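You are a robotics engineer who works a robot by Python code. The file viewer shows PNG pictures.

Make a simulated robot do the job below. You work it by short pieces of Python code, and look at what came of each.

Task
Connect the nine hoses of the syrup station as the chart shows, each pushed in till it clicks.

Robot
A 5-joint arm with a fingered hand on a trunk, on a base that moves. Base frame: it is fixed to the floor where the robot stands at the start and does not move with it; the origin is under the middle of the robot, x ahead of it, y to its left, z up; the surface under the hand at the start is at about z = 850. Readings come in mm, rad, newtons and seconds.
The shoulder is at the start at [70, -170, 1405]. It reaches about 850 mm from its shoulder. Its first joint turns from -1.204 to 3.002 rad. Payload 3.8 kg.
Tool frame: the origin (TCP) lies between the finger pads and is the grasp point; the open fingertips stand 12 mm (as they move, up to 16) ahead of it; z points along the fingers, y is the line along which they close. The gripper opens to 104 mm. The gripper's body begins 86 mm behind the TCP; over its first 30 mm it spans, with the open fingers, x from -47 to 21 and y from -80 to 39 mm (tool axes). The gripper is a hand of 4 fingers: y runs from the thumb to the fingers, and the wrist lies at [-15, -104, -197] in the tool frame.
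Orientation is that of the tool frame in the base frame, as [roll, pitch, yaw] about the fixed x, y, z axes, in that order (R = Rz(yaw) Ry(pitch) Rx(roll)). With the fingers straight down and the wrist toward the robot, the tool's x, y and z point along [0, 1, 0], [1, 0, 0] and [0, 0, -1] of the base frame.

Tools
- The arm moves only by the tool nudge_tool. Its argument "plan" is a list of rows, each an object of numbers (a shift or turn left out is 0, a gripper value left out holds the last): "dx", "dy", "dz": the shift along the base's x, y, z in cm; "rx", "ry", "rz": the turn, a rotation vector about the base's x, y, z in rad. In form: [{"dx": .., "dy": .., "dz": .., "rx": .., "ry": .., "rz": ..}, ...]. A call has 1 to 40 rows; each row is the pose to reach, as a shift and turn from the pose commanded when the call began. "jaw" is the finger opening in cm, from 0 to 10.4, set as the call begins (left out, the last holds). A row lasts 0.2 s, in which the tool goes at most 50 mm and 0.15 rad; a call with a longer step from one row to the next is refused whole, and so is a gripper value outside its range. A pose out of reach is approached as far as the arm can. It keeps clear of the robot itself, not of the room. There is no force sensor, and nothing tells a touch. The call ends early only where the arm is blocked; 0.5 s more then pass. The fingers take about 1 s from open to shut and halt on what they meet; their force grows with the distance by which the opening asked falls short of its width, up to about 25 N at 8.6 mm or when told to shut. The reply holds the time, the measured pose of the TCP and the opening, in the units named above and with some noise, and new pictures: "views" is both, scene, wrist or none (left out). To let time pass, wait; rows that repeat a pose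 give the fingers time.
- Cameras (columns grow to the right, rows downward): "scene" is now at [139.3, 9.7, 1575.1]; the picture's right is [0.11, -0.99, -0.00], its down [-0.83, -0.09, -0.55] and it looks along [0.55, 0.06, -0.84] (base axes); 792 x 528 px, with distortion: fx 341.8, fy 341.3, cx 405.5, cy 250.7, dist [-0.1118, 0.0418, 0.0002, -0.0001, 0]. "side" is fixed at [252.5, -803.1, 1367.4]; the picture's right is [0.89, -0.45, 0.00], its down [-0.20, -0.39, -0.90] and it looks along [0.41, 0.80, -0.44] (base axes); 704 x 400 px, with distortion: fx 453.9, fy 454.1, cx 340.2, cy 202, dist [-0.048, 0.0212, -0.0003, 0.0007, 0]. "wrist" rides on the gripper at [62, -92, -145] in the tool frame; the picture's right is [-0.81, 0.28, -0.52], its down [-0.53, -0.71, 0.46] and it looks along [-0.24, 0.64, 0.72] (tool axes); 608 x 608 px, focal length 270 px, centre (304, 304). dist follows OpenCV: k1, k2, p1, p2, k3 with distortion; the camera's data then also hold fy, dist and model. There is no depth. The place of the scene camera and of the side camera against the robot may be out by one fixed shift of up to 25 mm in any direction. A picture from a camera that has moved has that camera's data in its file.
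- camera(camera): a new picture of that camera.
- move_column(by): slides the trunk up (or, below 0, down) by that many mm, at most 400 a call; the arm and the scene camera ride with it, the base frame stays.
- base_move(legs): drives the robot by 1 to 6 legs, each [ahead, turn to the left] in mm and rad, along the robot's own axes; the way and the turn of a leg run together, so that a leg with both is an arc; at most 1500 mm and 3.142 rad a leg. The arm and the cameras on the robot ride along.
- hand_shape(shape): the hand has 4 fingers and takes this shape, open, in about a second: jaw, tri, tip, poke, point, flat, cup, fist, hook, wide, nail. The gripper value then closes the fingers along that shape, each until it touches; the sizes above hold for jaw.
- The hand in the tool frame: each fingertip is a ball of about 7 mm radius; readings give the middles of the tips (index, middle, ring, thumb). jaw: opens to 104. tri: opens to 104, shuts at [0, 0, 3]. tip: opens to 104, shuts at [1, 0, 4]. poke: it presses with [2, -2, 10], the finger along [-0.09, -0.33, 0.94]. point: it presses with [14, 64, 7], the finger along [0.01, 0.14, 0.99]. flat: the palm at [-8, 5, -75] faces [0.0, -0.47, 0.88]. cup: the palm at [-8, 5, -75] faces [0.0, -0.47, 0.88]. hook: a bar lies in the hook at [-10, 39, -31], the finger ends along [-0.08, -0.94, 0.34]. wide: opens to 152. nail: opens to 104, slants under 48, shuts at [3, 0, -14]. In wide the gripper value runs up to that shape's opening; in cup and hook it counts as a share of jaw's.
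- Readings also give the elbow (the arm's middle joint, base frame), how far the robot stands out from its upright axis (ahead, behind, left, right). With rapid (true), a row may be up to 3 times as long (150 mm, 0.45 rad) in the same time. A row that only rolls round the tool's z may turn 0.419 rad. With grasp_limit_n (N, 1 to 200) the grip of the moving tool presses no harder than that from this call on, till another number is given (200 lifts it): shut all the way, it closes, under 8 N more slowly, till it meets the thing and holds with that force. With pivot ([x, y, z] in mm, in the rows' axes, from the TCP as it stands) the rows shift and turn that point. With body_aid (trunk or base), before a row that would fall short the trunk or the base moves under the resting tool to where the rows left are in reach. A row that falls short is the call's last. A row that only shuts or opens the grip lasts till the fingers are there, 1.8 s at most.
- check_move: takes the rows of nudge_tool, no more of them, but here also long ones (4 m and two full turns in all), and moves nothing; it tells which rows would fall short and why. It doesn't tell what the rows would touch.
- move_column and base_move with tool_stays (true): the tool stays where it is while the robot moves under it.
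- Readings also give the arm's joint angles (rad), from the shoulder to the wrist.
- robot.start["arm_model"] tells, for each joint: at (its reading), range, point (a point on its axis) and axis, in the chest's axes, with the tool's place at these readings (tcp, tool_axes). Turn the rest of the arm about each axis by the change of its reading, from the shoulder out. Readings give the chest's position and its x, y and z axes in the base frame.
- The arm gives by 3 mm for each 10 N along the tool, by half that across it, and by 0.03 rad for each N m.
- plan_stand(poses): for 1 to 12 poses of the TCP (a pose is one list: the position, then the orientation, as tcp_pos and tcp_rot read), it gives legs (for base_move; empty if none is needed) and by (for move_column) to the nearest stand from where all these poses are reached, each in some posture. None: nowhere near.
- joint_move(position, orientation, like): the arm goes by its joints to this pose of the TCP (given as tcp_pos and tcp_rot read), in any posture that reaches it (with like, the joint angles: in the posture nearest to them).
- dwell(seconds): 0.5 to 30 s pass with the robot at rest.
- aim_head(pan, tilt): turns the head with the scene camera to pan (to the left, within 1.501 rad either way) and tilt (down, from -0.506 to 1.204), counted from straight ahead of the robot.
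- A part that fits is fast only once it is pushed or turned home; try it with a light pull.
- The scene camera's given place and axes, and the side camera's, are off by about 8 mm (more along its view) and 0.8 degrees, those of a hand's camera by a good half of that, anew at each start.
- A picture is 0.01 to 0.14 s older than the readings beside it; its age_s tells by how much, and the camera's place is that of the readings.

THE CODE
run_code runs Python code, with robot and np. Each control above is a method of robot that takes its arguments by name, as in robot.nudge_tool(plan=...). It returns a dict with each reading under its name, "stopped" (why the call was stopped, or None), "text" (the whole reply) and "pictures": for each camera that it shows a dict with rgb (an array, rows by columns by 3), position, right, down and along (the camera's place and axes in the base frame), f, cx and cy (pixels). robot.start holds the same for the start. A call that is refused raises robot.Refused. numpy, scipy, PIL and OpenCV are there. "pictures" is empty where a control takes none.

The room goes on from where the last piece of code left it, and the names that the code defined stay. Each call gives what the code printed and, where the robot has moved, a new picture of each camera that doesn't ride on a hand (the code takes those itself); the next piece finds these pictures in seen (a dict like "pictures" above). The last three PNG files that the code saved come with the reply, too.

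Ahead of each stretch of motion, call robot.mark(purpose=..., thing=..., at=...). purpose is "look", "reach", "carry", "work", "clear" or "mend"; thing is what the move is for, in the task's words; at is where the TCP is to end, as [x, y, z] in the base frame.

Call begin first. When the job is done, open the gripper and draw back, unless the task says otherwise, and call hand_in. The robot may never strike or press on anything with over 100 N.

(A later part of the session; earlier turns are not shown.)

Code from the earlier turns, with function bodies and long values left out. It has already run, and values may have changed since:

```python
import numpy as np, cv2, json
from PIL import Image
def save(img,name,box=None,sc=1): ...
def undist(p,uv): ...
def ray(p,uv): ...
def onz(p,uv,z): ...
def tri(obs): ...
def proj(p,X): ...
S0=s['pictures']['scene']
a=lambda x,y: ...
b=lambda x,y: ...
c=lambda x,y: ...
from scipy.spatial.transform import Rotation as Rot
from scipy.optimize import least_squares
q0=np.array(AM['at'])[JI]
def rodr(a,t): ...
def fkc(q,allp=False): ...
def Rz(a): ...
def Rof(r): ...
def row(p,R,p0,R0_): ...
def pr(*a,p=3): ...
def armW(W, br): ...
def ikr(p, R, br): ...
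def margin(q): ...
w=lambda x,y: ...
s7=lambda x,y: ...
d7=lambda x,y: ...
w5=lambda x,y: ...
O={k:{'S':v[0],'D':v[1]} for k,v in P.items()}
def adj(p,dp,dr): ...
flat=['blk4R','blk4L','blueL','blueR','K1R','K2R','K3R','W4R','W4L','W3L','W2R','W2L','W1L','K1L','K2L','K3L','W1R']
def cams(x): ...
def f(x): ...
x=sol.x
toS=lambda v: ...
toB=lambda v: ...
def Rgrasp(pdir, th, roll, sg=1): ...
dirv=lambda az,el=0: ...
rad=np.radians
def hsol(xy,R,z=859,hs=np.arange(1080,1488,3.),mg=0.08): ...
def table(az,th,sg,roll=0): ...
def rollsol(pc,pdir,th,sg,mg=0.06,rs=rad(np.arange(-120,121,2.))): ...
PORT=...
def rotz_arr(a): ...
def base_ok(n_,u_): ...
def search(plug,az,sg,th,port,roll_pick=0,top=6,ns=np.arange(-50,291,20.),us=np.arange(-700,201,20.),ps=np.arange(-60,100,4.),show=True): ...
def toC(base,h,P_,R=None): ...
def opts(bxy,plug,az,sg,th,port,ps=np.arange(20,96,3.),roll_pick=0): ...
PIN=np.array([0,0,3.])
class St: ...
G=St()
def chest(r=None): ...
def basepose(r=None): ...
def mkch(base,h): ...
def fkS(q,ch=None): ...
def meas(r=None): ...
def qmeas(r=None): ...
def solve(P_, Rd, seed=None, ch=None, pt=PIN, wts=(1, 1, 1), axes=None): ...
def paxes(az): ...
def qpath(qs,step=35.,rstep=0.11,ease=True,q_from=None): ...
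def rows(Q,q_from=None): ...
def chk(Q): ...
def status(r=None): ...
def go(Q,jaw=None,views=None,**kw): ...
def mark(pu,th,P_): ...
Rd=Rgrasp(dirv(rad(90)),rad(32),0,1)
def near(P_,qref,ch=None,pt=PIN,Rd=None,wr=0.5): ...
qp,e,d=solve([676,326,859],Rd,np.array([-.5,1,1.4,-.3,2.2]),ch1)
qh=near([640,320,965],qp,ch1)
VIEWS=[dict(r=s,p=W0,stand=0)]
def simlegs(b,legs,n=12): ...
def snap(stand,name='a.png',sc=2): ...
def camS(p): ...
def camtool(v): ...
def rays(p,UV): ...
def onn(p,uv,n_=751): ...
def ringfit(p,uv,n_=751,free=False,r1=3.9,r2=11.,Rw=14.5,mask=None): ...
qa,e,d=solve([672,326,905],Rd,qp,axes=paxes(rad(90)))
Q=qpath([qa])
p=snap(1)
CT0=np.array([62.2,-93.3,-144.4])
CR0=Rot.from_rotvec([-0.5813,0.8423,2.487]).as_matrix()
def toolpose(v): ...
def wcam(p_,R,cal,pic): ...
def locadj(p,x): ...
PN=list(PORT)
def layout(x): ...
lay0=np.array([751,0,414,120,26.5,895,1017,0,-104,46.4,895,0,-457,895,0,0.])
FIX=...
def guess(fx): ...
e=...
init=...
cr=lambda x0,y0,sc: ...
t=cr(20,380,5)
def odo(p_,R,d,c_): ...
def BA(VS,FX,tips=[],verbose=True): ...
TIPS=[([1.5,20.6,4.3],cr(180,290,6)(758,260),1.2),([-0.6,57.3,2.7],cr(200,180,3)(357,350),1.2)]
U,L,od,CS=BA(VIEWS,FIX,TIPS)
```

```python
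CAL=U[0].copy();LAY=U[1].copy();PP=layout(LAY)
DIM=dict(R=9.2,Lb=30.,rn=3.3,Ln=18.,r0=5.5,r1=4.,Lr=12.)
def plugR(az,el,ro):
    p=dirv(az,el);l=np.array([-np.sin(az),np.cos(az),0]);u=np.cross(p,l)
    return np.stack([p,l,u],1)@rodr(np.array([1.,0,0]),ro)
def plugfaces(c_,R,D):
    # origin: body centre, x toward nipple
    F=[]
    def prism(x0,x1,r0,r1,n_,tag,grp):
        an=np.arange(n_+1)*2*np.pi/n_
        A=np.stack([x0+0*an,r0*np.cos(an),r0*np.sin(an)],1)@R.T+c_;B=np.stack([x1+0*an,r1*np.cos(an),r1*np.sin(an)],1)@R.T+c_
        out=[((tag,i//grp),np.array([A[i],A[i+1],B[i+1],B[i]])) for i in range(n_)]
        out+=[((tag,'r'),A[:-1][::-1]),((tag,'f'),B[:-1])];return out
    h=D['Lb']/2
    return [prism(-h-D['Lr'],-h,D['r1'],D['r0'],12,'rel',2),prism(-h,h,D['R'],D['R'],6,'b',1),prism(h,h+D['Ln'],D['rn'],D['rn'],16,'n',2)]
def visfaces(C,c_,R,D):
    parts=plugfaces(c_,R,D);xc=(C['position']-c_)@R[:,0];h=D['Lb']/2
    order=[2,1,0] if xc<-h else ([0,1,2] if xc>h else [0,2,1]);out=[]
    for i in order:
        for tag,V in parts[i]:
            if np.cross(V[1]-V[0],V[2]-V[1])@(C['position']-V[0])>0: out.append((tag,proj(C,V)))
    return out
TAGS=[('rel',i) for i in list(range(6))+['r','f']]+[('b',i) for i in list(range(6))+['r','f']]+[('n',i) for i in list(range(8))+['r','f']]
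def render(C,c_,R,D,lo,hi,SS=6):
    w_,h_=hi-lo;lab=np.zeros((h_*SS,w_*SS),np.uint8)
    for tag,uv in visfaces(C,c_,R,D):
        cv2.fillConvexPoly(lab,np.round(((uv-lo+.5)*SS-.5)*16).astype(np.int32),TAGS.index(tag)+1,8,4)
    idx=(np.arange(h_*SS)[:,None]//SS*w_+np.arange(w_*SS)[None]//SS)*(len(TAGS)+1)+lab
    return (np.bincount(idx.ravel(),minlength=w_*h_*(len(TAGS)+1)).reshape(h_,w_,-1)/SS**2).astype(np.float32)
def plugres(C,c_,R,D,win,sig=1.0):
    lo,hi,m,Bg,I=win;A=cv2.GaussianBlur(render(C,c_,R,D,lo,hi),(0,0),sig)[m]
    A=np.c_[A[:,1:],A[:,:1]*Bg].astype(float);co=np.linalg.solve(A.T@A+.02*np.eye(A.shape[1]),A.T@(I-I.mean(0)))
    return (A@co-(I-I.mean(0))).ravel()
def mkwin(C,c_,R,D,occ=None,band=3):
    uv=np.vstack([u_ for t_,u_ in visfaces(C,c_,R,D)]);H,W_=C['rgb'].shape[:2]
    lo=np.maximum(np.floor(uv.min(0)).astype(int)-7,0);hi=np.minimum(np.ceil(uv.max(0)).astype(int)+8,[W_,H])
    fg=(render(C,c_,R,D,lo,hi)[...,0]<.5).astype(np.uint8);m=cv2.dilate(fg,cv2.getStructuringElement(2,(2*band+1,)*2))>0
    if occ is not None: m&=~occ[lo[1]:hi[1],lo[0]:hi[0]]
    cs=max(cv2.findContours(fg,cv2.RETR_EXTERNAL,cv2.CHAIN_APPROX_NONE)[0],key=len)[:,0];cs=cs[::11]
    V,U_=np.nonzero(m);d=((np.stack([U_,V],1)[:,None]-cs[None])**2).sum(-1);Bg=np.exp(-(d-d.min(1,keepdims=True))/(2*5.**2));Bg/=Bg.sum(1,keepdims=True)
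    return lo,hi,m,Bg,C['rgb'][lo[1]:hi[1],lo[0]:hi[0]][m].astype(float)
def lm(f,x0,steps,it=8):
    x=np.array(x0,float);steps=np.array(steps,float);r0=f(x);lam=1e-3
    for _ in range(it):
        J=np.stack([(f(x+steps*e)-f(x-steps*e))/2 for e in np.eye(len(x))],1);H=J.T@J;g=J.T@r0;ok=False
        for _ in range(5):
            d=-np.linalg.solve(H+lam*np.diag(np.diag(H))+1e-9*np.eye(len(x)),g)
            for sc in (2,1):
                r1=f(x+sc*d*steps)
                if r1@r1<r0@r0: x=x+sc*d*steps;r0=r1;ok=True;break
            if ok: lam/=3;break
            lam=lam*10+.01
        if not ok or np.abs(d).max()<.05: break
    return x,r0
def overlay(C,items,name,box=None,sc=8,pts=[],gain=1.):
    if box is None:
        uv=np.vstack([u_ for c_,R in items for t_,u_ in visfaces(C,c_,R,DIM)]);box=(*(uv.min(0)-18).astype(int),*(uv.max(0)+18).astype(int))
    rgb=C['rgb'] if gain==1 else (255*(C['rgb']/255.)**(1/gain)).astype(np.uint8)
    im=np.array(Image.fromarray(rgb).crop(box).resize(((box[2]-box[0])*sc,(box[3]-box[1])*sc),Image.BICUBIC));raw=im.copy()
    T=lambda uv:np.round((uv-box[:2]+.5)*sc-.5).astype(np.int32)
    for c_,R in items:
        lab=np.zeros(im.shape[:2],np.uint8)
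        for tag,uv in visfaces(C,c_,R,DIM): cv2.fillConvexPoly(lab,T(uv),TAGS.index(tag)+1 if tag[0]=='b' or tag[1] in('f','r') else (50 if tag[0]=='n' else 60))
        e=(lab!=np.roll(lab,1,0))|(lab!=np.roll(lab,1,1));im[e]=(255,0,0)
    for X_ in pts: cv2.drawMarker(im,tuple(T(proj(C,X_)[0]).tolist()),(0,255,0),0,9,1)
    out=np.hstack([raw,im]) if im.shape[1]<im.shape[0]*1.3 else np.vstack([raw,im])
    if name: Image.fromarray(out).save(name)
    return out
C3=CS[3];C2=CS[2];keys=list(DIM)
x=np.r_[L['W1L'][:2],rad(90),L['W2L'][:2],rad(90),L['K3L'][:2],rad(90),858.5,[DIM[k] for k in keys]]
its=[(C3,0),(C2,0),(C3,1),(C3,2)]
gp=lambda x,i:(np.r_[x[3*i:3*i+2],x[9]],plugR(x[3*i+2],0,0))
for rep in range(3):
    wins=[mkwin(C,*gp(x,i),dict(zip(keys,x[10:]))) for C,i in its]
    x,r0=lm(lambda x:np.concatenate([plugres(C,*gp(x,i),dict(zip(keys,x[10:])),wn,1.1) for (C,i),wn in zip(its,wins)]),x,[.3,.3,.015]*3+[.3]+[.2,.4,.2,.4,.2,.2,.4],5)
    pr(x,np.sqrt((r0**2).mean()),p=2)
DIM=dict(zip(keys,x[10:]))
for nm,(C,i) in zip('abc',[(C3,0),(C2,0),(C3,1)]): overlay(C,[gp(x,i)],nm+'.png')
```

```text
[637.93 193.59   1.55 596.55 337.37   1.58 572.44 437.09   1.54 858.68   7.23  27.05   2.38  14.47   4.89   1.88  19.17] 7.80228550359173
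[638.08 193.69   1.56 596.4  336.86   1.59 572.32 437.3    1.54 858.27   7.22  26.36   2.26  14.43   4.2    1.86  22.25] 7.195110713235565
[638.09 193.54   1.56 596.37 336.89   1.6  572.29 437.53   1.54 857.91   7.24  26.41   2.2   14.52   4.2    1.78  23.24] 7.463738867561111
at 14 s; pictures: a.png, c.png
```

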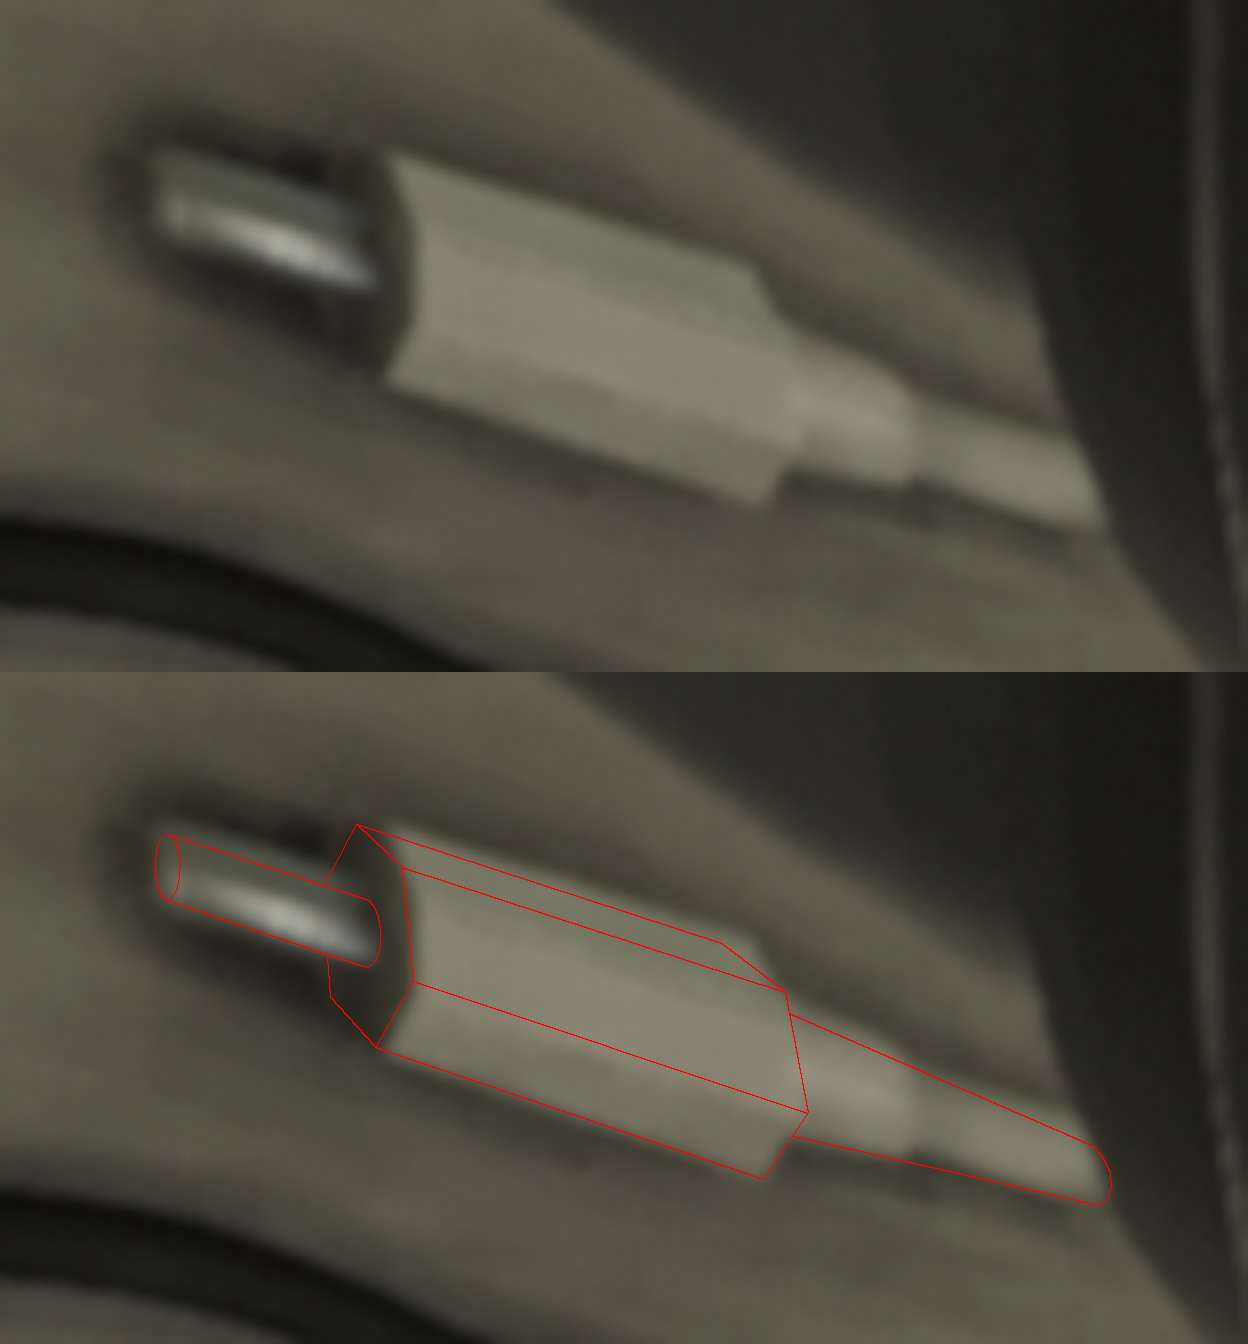

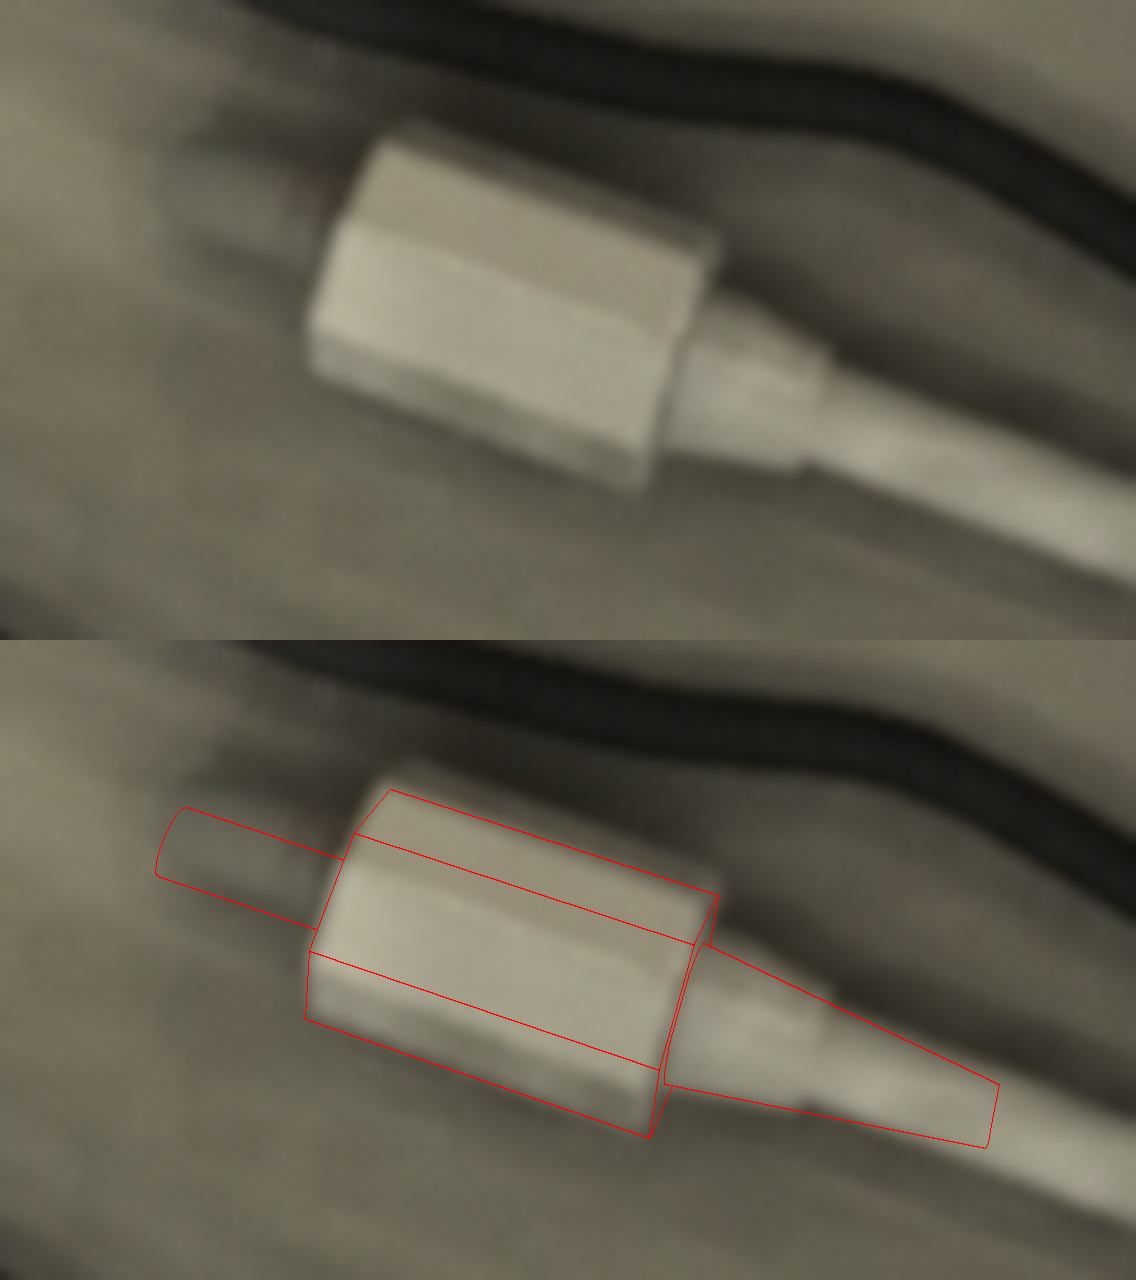

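```python
def plugfaces(c_,R,D):
    def prism(x0,x1,r0,r1,n_,tag,grp,ph=0):
        an=np.arange(n_+1)*2*np.pi/n_+ph
        A=np.stack([x0+0*an,r0*np.cos(an),r0*np.sin(an)],1)@R.T+c_;B=np.stack([x1+0*an,r1*np.cos(an),r1*np.sin(an)],1)@R.T+c_
        out=[((tag,i//grp),np.array([A[i],A[i+1],B[i+1],B[i]])) for i in range(n_)]
        out+=[((tag,'r'),A[:-1][::-1]),((tag,'f'),B[:-1])];return out
    h=D['Lb']/2
    return [prism(-h-D['Lr'],-h,D['r1'],D['r0'],12,'rel',2),prism(-h,h,D['R'],D['R'],8,'b',1,np.pi/8),prism(h,h+D['Ln'],D['rn'],D['rn'],16,'n',2)]
TAGS=[('rel',i) for i in list(range(6))+['r','f']]+[('b',i) for i in list(range(8))+['r','f']]+[('n',i) for i in list(range(8))+['r','f']]
DIM=dict(R=7.6,Lb=26.,rn=2.8,Ln=15.,r0=4.6,r1=3.1,Lr=10.)
ks=['R','Lb','rn','Ln','r0']
x=np.r_[x[:10],[DIM[k] for k in ks]]
dd=lambda x:dict(DIM,**dict(zip(ks,x[10:])))
for rep in range(3):
    wins=[mkwin(C,*gp(x,i),dd(x),band=2) for C,i in its]
    x,r0=lm(lambda x:np.concatenate([plugres(C,*gp(x,i),dd(x),wn,1.1) for (C,i),wn in zip(its,wins)]),x,[.3,.3,.015]*3+[.3]+[.2,.4,.2,.4,.2],5)
    pr(x,np.sqrt((r0**2).mean()),p=2)
DIM=dd(x)
overlay(C3,[gp(x,0)],'a.png',sc=6);overlay(C3,[gp(x,1)],'b.png',sc=6)
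print(L['K1L'],L['blueL'])
overlay(C3,[(np.r_[L['K1L'][:2],x[9]],plugR(rad(90),0,0)),(np.r_[L['blueL'][:2],x[9]],plugR(rad(90),0,0))],'c.png',box=(245,315,355,420),sc=7,gain=1.5)
```

```text
[638.13 193.79   1.56 596.28 336.68   1.61 572.35 437.22   1.53 858.08   7.43  26.31   2.16  14.34   4.54] 6.9279657462963895
[638.15 193.71   1.56 596.16 336.74   1.61 572.4  437.28   1.53 857.92   7.46  26.34   2.02  13.79   4.58] 6.971896472921068
[638.16 193.58   1.56 596.21 336.81   1.61 572.34 437.44   1.53 857.72   7.42  26.35   2.01  13.53   4.54] 6.891984118337164
[675.1 325.5 859.1] [720.7 309.1 859.1]
at 14 s; pictures: a.png, b.png, c.png
```

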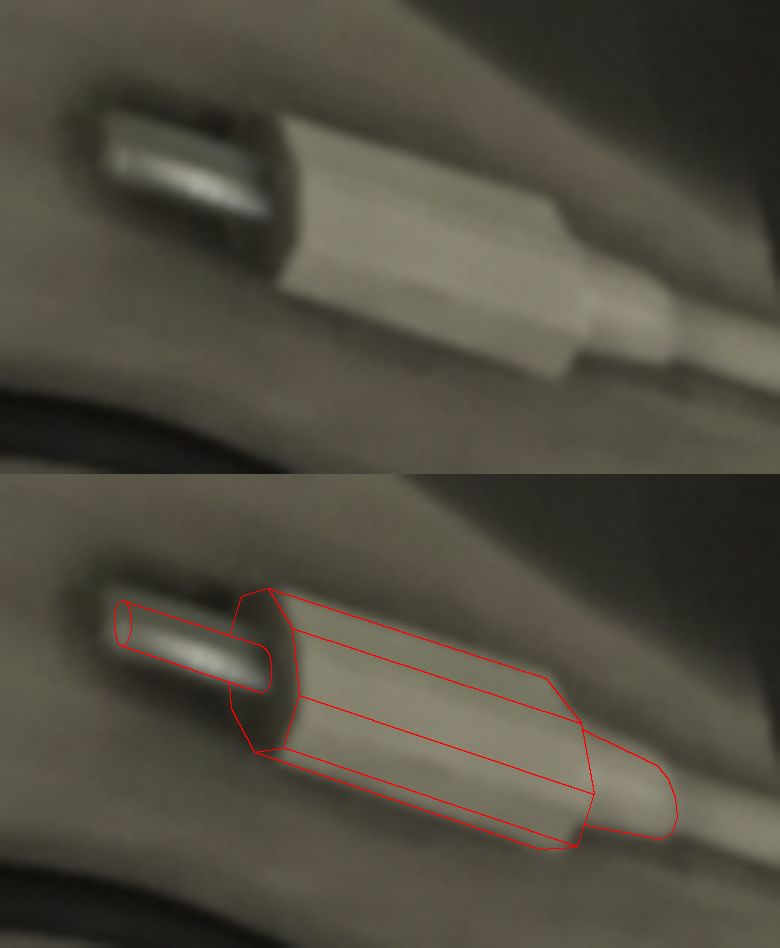

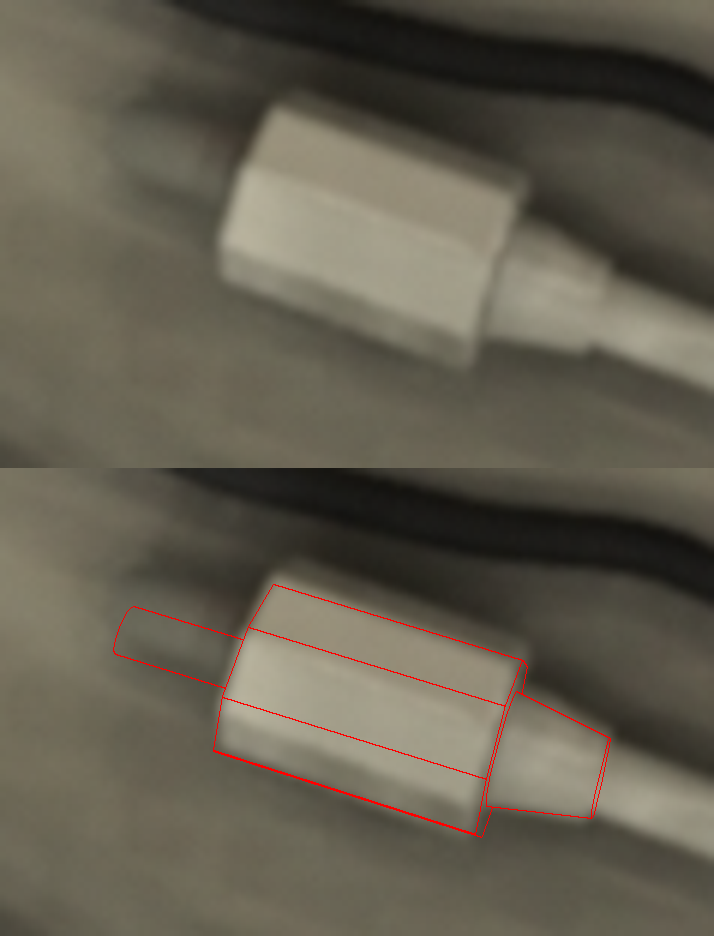

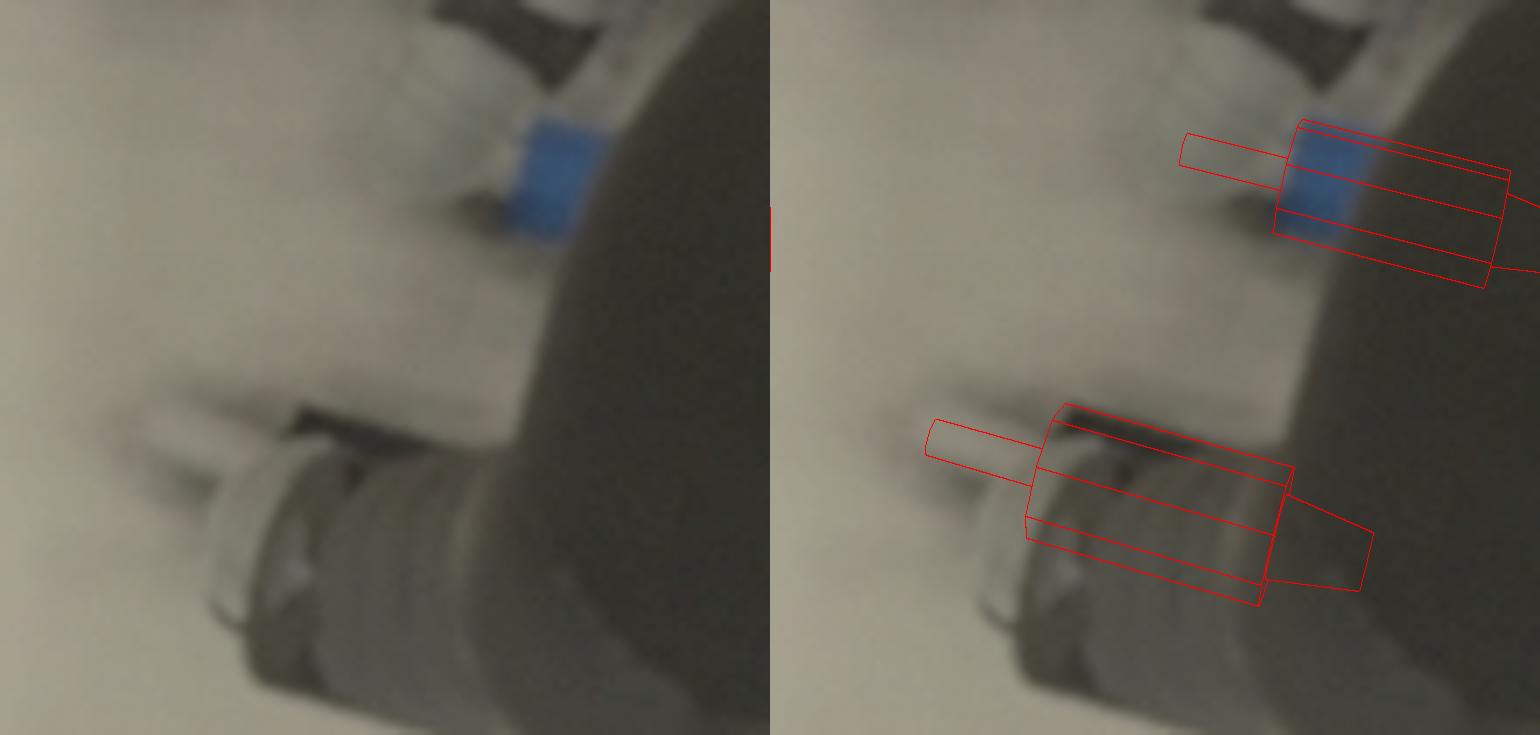

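```python
NS=8
def plugfaces(c_,R,D):
    def prism(x0,x1,r0,r1,n_,tag,grp,ph=0):
        an=np.arange(n_+1)*2*np.pi/n_+ph
        A=np.stack([x0+0*an,r0*np.cos(an),r0*np.sin(an)],1)@R.T+c_;B=np.stack([x1+0*an,r1*np.cos(an),r1*np.sin(an)],1)@R.T+c_
        out=[((tag,i//grp),np.array([A[i],A[i+1],B[i+1],B[i]])) for i in range(n_)]
        out+=[((tag,'r'),A[:-1][::-1]),((tag,'f'),B[:-1])];return out
    h=D['Lb']/2
    return [prism(-h-D['Lr'],-h,D['r1'],D['r0'],12,'rel',2),prism(-h,h,D['R'],D['R'],NS,'b',1,-np.pi/2+np.pi/NS),prism(h,h+D['Ln'],D['rn'],D['rn'],16,'n',2)]
def plugres(C,c_,R,D,win,sig=1.0):
    lo,hi,m,Bg,I=win;A0=render(C,c_,R,D,lo,hi);A=cv2.GaussianBlur(A0,(0,0),sig)[m];halo=cv2.GaussianBlur(1-A0[...,0],(0,0),3.5)[m]*2
    A=np.c_[A[:,1:],A[:,:1]*Bg,A[:,:1]*Bg*halo[:,None]].astype(float);co=np.linalg.solve(A.T@A+.02*np.eye(A.shape[1]),A.T@(I-I.mean(0)))
    return (A@co-(I-I.mean(0))).ravel()
DIM=dict(R=7.8,Lb=26.,rn=2.9,Ln=15.,r0=4.8,r1=3.2,Lr=10.)
best={}
for i in (0,1,2):
  for NS,ro in ((6,0),(6,.3),(6,-.3),(8,0),(8,.2),(8,.39),(8,-.2)):
    y=np.r_[x[3*i:3*i+3],ro,7.9];g=lambda y:(np.r_[y[:2],858],plugR(y[2],0,y[3]),dict(DIM,R=y[4]))
    wn=mkwin(C3,*gp(x,i),dict(DIM,R=8.3),band=3)
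    y,r0=lm(lambda y:plugres(C3,*g(y),wn,1.1),y,[.3,.3,.015,.05,.2],6);e=np.sqrt((r0**2).mean());pr(i,NS,y,round(e,2),p=2)
    if e<best.get(i,(99,))[0]: best[i]=(e,NS,g(y))
for i in best:
    NS=best[i][1];D_=DIM;DIM=best[i][2][2];overlay(C3,[best[i][2][:2]],'abc'[i]+'.png',sc=6,gain=1.5);DIM=D_
```

```text
0 6 [638.35 193.92   1.57  -0.22   7.75] 6.26
0 6 [638.35 194.28   1.55   0.42   8.32] 7.36
0 6 [638.31 193.94   1.57  -0.22   7.78] 6.27
0 8 [638.4  194.36   1.57  -0.26   8.22] 5.46
0 8 [638.5  194.38   1.57   0.51   8.26] 5.55
0 8 [638.55 194.39   1.57   0.51   8.3 ] 5.54
0 8 [638.47 194.37   1.57  -0.26   8.24] 5.47
1 6 [596.25 337.03   1.61  -0.21   7.02] 6.3
1 6 [597.01 337.05   1.58  -0.39   6.7 ] 6.34
1 6 [596.26 337.     1.6   -0.21   6.94] 6.31
1 8 [596.95 337.2    1.59  -0.32   7.85] 6.7
1 8 [597.2  337.03   1.59   0.01   6.42] 6.92
1 8 [597.14 336.87   1.58   0.44   8.08] 6.47
1 8 [597.34 336.79   1.59  -0.38   8.12] 6.18
2 6 [572.3  437.64   1.54   0.26   7.08] 4.85
2 6 [572.25 437.67   1.54   0.29   7.09] 4.86
2 6 [571.94 437.43   1.56  -0.32   7.49] 5.13
2 8 [572.32 437.29   1.55   0.18   7.43] 4.53
2 8 [572.33 437.27   1.55   0.19   7.48] 4.53
2 8 [572.32 437.27   1.55   0.2    7.48] 4.52
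2 8 [572.3  437.25   1.55  -0.58   7.47] 4.42
at 14 s; pictures: a.png, b.png, c.png
```

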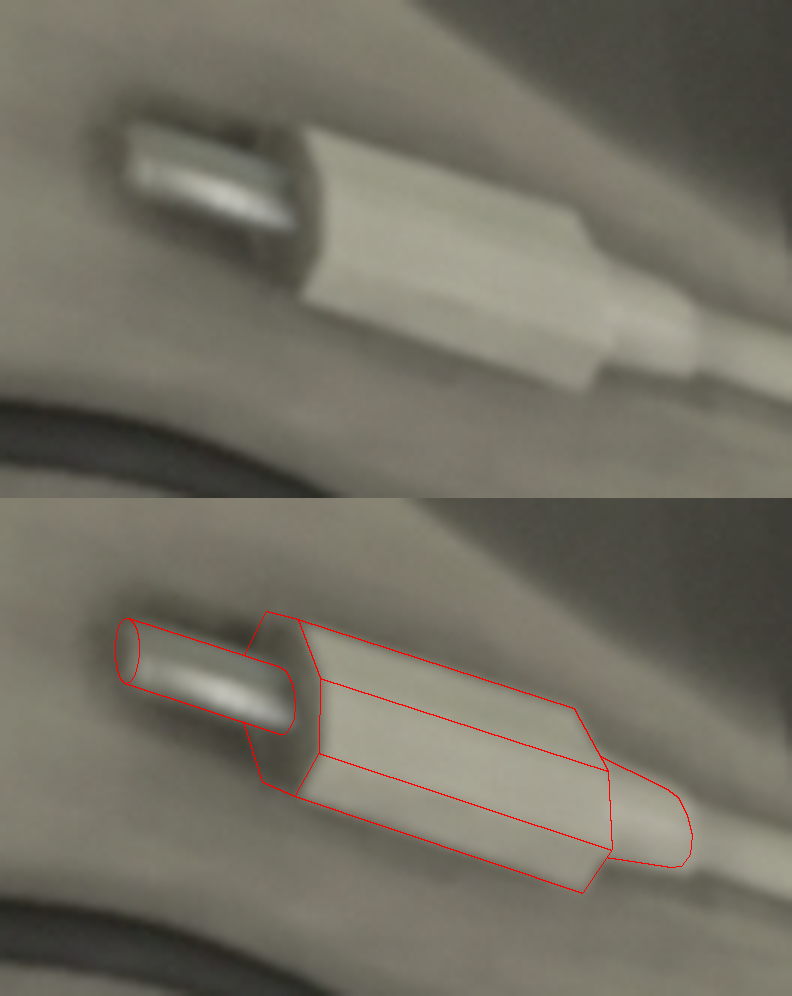

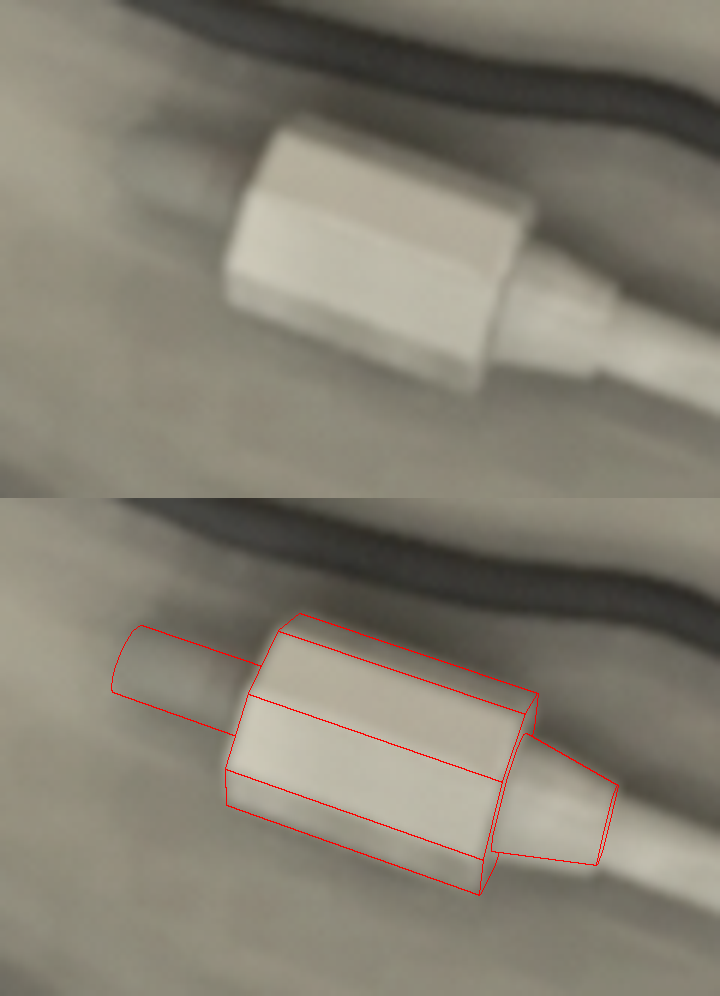

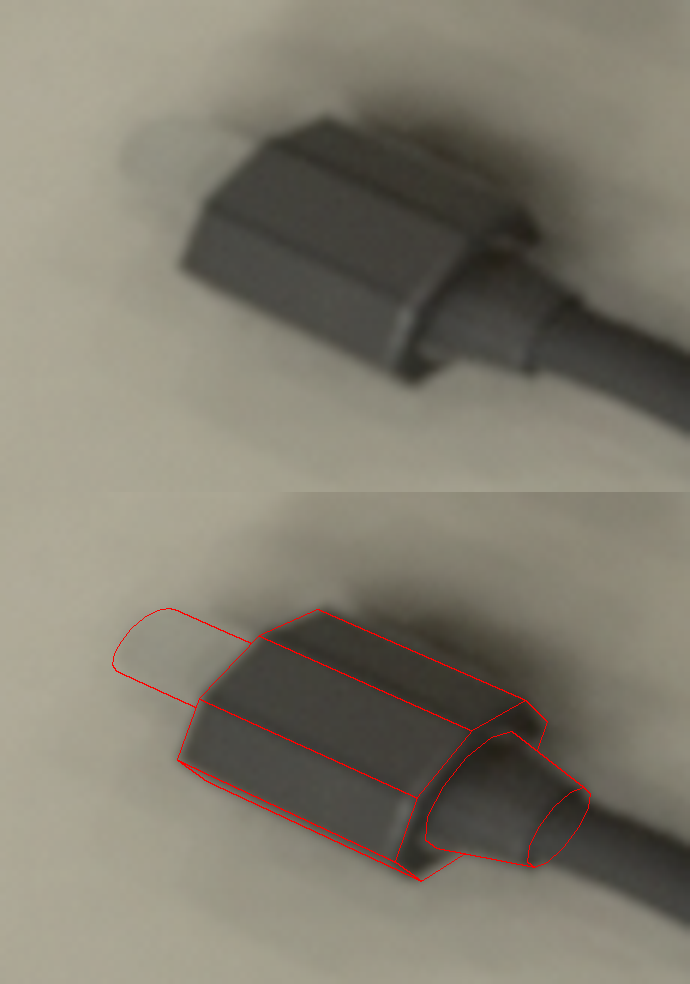

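```python
NS=8;DIM=dict(R=8.0,Lb=26.,rn=3.0,Ln=14.5,r0=5.,r1=3.3,Lr=10.)
PIN[:]=(0.7,-0.5,3.6)
def line(P0,P1,Rd,n_,seed=None,**kw):
    out=[];q=G.q if seed is None else seed
    for t in np.linspace(0,1,n_+1)[1:]:
        q,e,d=solve(np.array(P0)*(1-t)+np.array(P1)*t,Rd,q,**kw);out.append(q)
    return out,e
def pinch(q=None):
    p_,R=fkS(G.q if q is None else q);return p_+R@PIN
tgt=np.array([674.6,324.5,858.7])
qs,e=line(pinch(),tgt,Rd,4,axes=paxes(rad(90)));print(e)
Q=qpath(qs,step=14);print(chk(Q),len(Q))
mark('reach','black hose, left plug',fkS(qs[-1])[0])
r=go(Q)
def view(stand=None):
    p=robot.camera(camera='wrist')['pictures']['wrist'];v=dict(r=G.r,p=p,stand=G.stand,q=G.q.copy(),obs={});VIEWS.append(v)
    v['T']=toolpose(v);v['C']=wcam(*v['T'],CAL,p);return v
G.stand=1
v=view();overlay(v['C'],[(np.array([674.6,325.5,858]),plugR(rad(90),0,0))],'a.png',box=(245,305,355,410),sc=7,gain=1.5);print(r['fingertips'])
```

```text
[ 0. -0.  0.]
every row is in reach 6
t 15.5 stop None pinch [673.2 324.5 859.8] err [-1.2  0.1  1. ] [-0.18 -0.02  0.24] gap 31.4 dq [-0.009  0.006  0.009 -0.003  0.002] base [ 11.1 178.4] 70.92 1403.8
[[1.5, 20.6, 4.3], [-8.9, -3.9, -46.6], [-25.2, -6.8, -55.4], [-0.2, -21.8, 2.9]]
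at 16 s; pictures: scene, side, a.png
```

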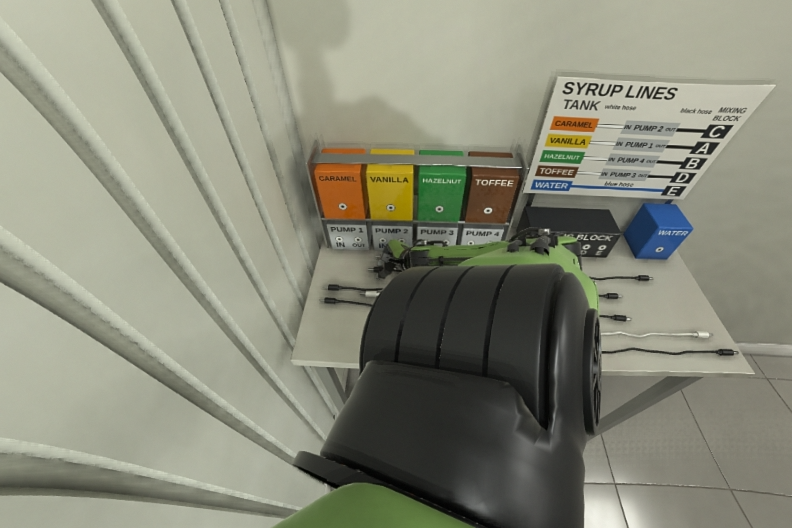

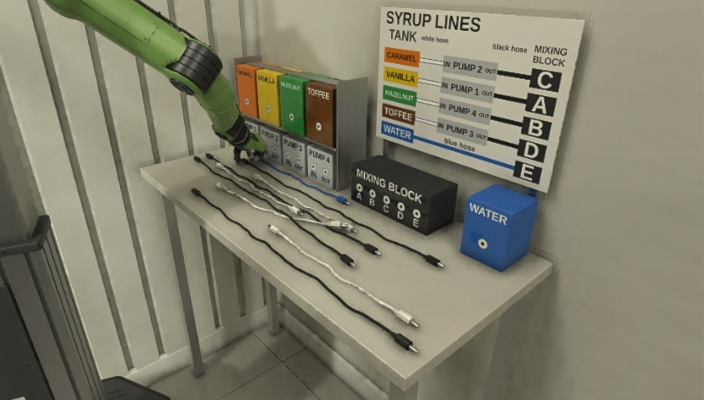

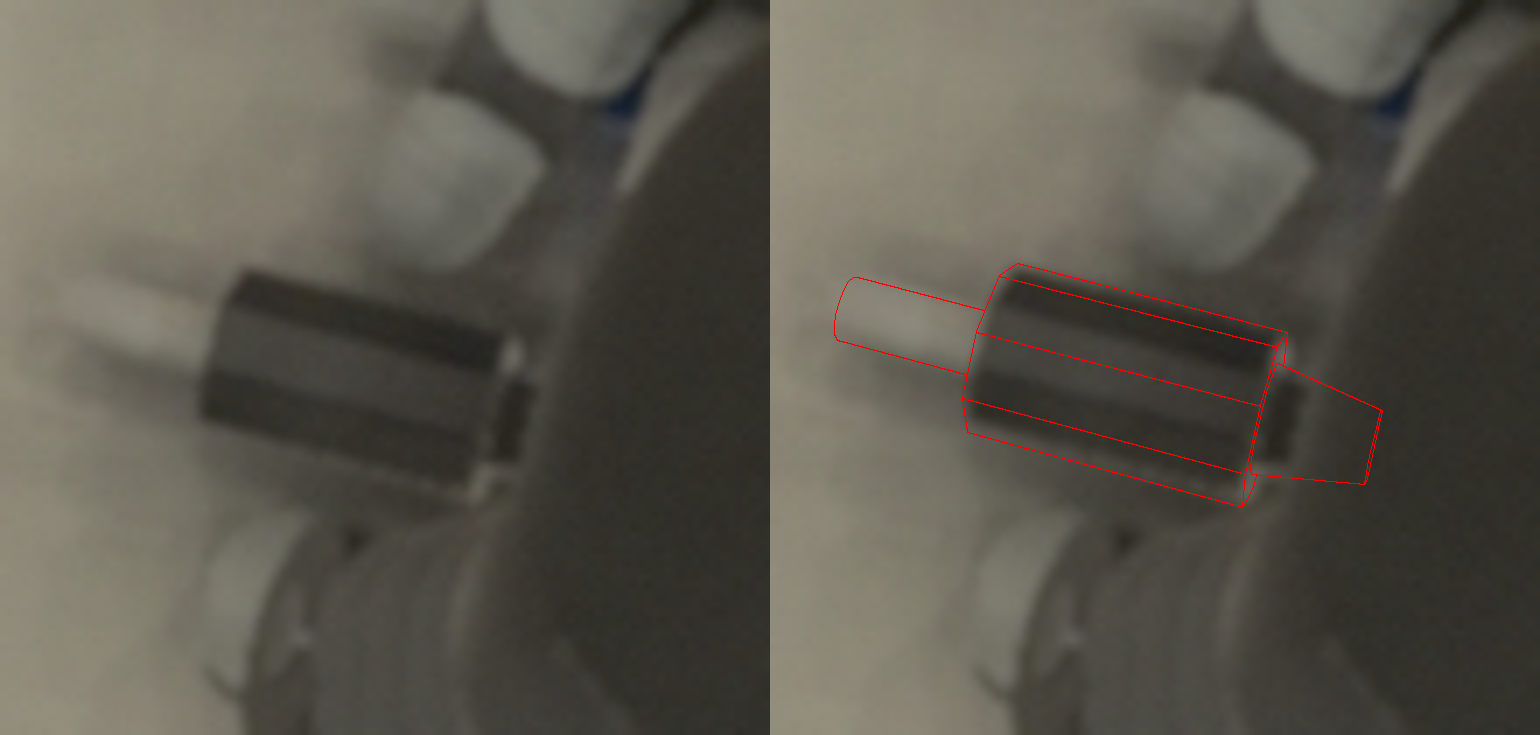

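```python
HM=np.zeros((608,608),np.uint8)
cv2.fillPoly(HM,[(np.array([(750,462),(800,445),(950,482),(1216,520),(1216,1216),(1190,1180),(1105,1000),(930,880),(855,752),(720,840),(670,858),(630,843),(560,825),(545,790),(560,745),(590,720),(595,670),(640,590),(735,480)])/2).astype(np.int32)],1)
HMd=cv2.dilate(HM,np.ones((9,9),np.uint8))>0
DONE=[]
import warnings;warnings.filterwarnings('ignore')
def locate(v,extra={},skip=[],quiet=False,maxe=7.5):
    C=v['C'];obs={}
    for k,X_ in PP.items():
        if k in DONE or k in skip: continue
        if (X_-C['position'])@C['along']<50: continue
        an=np.linspace(0,6.28,12);b_=proj(C,X_+12*np.stack([0*an,np.cos(an),np.sin(an)],1))
        if b_.min()<3 or b_.max()>604 or HMd[b_[:,1].astype(int),b_[:,0].astype(int)].any(): continue
        uv0=proj(C,X_)[0]
        try: uv,xx,e=ringfit(C,uv0,X_[0],r1=3.75,r2=10.4,Rw=13.5)
        except Exception as ex: continue
        if e<maxe and np.linalg.norm(xx[:2]-X_[1:])<4 and .6<abs(xx[2])<1.6: obs[k]=uv
        elif not quiet: print('rej',k,round(e,1),xx)
    obs.update(extra);v['obs'].update(obs);p0,R0_=toolpose(v);ks=list(obs)
    def T(d): return p0+d[:3],Rot.from_rotvec(d[3:]/1000).as_matrix()@R0_
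    def f(d):
        e=(proj(wcam(*T(d),CAL,v['p']),[PP[k] for k in ks])-np.array([obs[k] for k in ks])).ravel()/.12 if ks else []
        return np.r_[e,d/([.9]*3+[2.]*3)]
    so=least_squares(f,np.zeros(6),loss='soft_l1',f_scale=2);v['T']=T(so.x);v['C']=wcam(*v['T'],CAL,v['p'])
    pf,Rf=fkS(v['q'],chest(v['r']));v['off']=v['T'][0]+v['T'][1]@PIN-pf-Rf@PIN;v['dR']=v['T'][1]@Rf.T
    if not quiet: pr('rings',ks,'res',(so.fun[:-6]*.12).round(2),'d',so.x.round(1),'pinch',(v['T'][0]+v['T'][1]@PIN).round(1),'off',v['off'].round(1),np.degrees(Rot.from_matrix(v['dR']).as_rotvec()).round(2),p=2)
    return v
locate(v)
mark('reach','black hose, left plug',fkS(G.q)[0])
r=go([G.q],jaw=0);print(r['fingertips'])
v=locate(view());overlay(v['C'],[(np.array([674.6,325.5,858]),plugR(rad(90),0,0))],'a.png',box=(245,305,355,410),sc=7,gain=1.5)
```

```text
rej 1out 10.2 [387.6 894.4   1. ]
rings ['1in'] res [ 0.01 -0.  ] d [ 0.2 -0.4 -0.1 -0.   0.1 -0.3] pinch [674.2 324.1 859.5] off [-0.3 -0.4  0.7] [-0.13 -0.01  0.17]
t 17.4 stop None pinch [673.4 324.6 860.2] err [-1.   0.1  1.4] [-0.18 -0.15  0.2 ] gap 11.1 dq [-0.009  0.008  0.009 -0.003  0.002] base [ 10.9 178.3] 70.93 1403.7
[[1.9, 12.4, 4.0], [-9.1, -3.9, -52.5], [-25.2, -5.8, -62.8], [-0.7, -10.7, 1.9]]
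rej 1out 10.2 [387.7 894.    1. ]
rings ['1in'] res [ 0.01 -0.  ] d [ 0.4 -0.4  0.1  0.1  0.  -0.3] pinch [674.4 324.2 859.9] off [ 0.1 -0.3  1.1] [-0.13 -0.06  0.14]
at 17 s; pictures: scene, side, a.png
```

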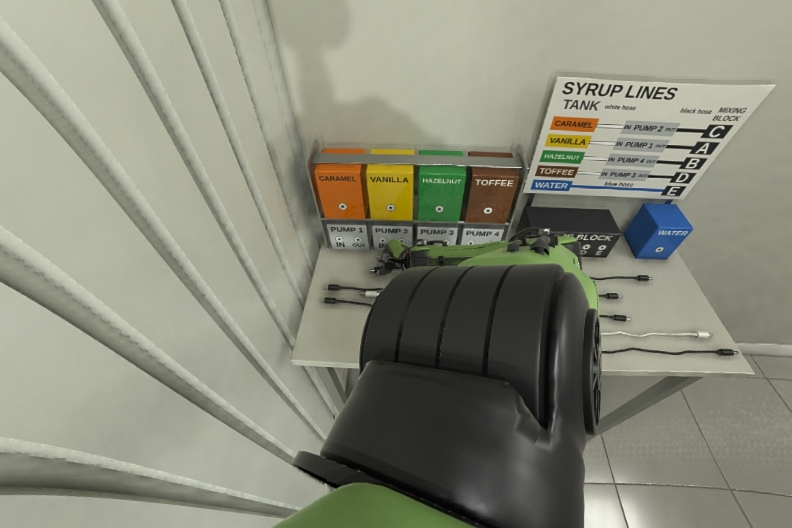

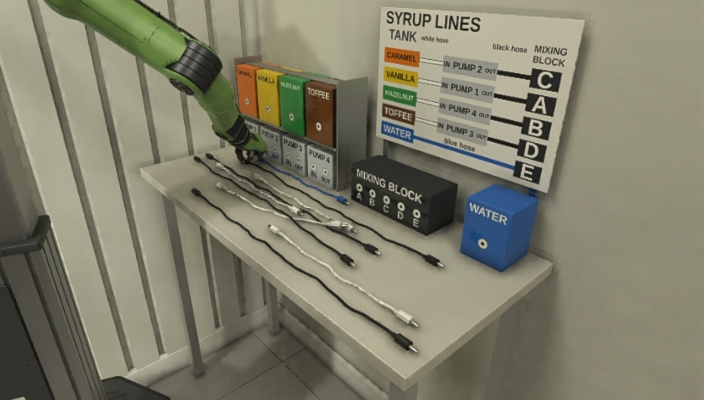

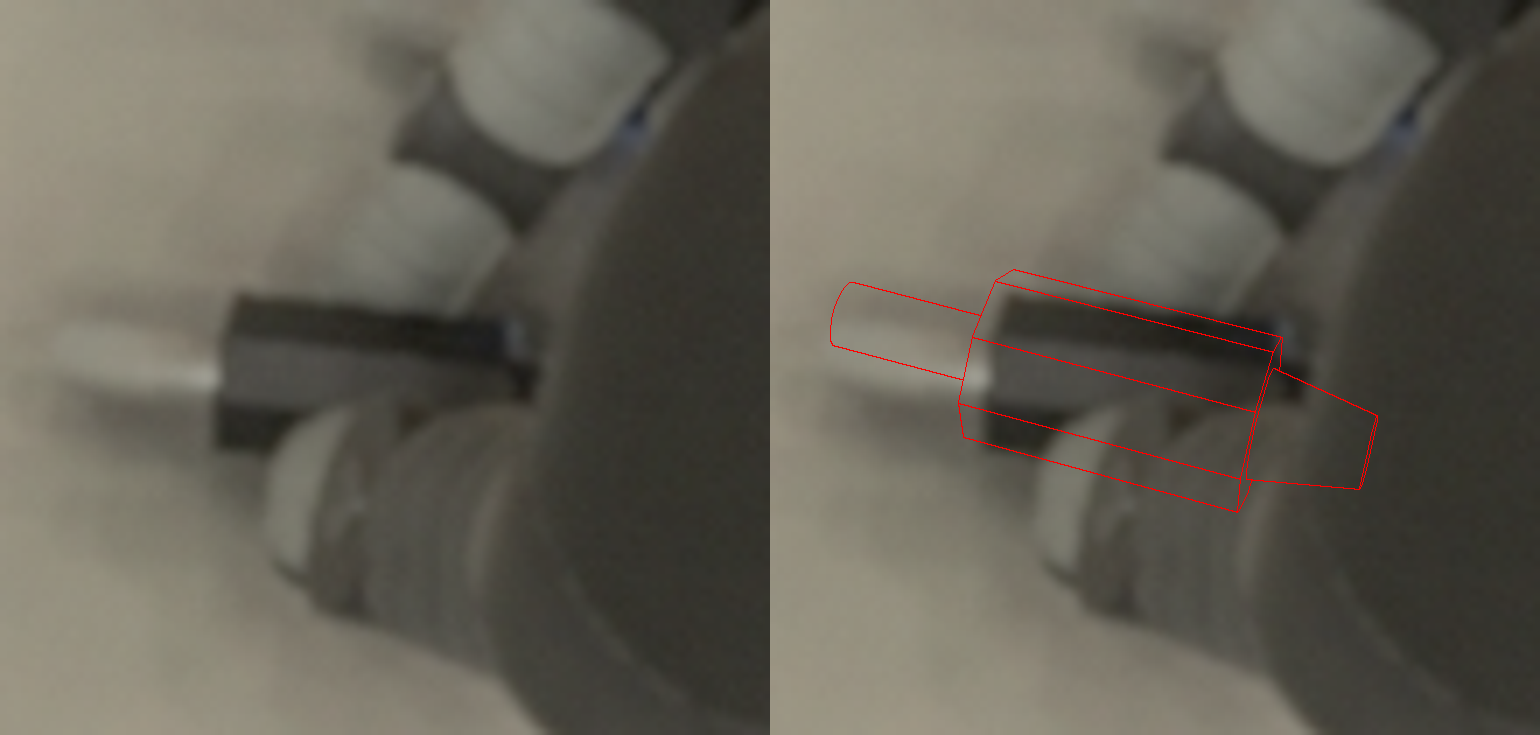

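```python
def plugfaces(c_,R,D):
    def prism(x0,x1,r0,r1,n_,tag,grp,ph=0,caps=True):
        an=np.arange(n_+1)*2*np.pi/n_+ph
        A=np.stack([x0+0*an,r0*np.cos(an),r0*np.sin(an)],1)@R.T+c_;B=np.stack([x1+0*an,r1*np.cos(an),r1*np.sin(an)],1)@R.T+c_
        out=[((tag,i//grp),np.array([A[i],A[i+1],B[i+1],B[i]])) for i in range(n_)]
        return out+([((tag,'r'),A[:-1][::-1]),((tag,'f'),B[:-1])] if caps else [])
    h=D['Lb']/2
    return [prism(-h-D['Lr'],-h,D['r1'],D['r0'],12,'rel',2),prism(-h,h,D['R'],D['R'],NS,'b',1,-np.pi/2+np.pi/NS),prism(h+D['Ln']-2,h+D['Ln'],D['rn'],1.8,8,'n',1)+prism(h,h+D['Ln']-2,D['rn'],D['rn'],8,'n',1,caps=False)]
DIM.update(Ln=15.,R=7.7,rn=3.0)
OCC=np.zeros((608,608),np.uint8)
pl=np.array([(262,520),(266,470),(285,432),(340,400),(400,395),(450,397),(522,392),(537,340),(562,240),(612,150),(700,50),(1500,50),(1500,1200),(500,1200),(480,680),(310,615)])/7+[245,305]-.5
cv2.fillPoly(OCC,[np.round(pl).astype(np.int32)],1);OCC=cv2.dilate(OCC,np.ones((3,3),np.uint8))>0
def toolcam(v): return wcam(np.zeros(3),np.eye(3),CAL,v['p'])
def handframe(ftips,th,sg):
    i_,t_=np.array(ftips[0]),np.array(ftips[3]);y=(i_-t_)/np.linalg.norm(i_-t_)
    p=np.array([sg*np.cos(th),0,np.sin(th)]);p-=y*(p@y);p/=np.linalg.norm(p)
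    l=-sg*y;return (i_+t_)/2,np.stack([p,l,np.cross(p,l)],1)    # forward, left, up
def inhand(v,th,sg,x0=None,name='a.png',pri=(4,1.,1.5,2.5,5.),w0=-1.5,box=(245,305,355,410),gain=1.6,rolls=(0,.26,.52)):
    C=toolcam(v);m_,F=handframe(v['r']['fingertips'],th,sg)
    g=lambda x:(m_+F@x[:3],F@plugR(rad(x[3]),rad(x[4]),x[5]))
    xp=np.array([0,0,w0,0,0.]);res=[]
    for ro in (rolls if x0 is None else [x0[5]]):
        x=np.r_[xp,ro] if x0 is None else np.array(x0,float)
        for rep in range(2):
            if rep==0 and x0 is not None or rep==1 or not res: wn=mkwin(C,*g(x),DIM,OCC,band=3)
            x,r0=lm(lambda x:np.r_[plugres(C,*g(x),DIM,wn,1.1)/12,(x[:5]-xp)/pri],x,[.3,.3,.4,.8,1.,.06],5)
        res.append((r0@r0/len(r0),x))
    e,x=min(res,key=lambda a_:a_[0]);c_,R=g(x)
    for e_,x_ in res: pr('  fit',round(np.sqrt(e_)*12,2),x_,'tip',g(x_)[0]+28*g(x_)[1][:,0],p=1)
    overlay(C,[(c_,R)],name,box=box,sc=7,gain=gain)
    return dict(x=x,c=c_,R=R,tip=c_+28*R[:,0],ax=R[:,0])
IH=inhand(v,rad(32),1)
Tp,TR=v['T'];pr('world centre',Tp+TR@IH['c'],'axis',TR@IH['ax'])
```

```text
fit 4.09 [ 0.8  1.9 -3.3 -0.1  6.1  0.4] tip [24.3 -5.1 18. ]
  fit 4.24 [ 1.2  1.9 -3.6  1.6  8.8  0.4] tip [24.9 -5.9 17.2]
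  fit 3.98 [ 1.5  1.5 -4.1  1.2  9.8  1.2] tip [25.2 -5.4 17.4]
world centre [673.954 325.02  856.333] axis [-0.16   0.972  0.17 ]
at 17 s; pictures: a.png
```

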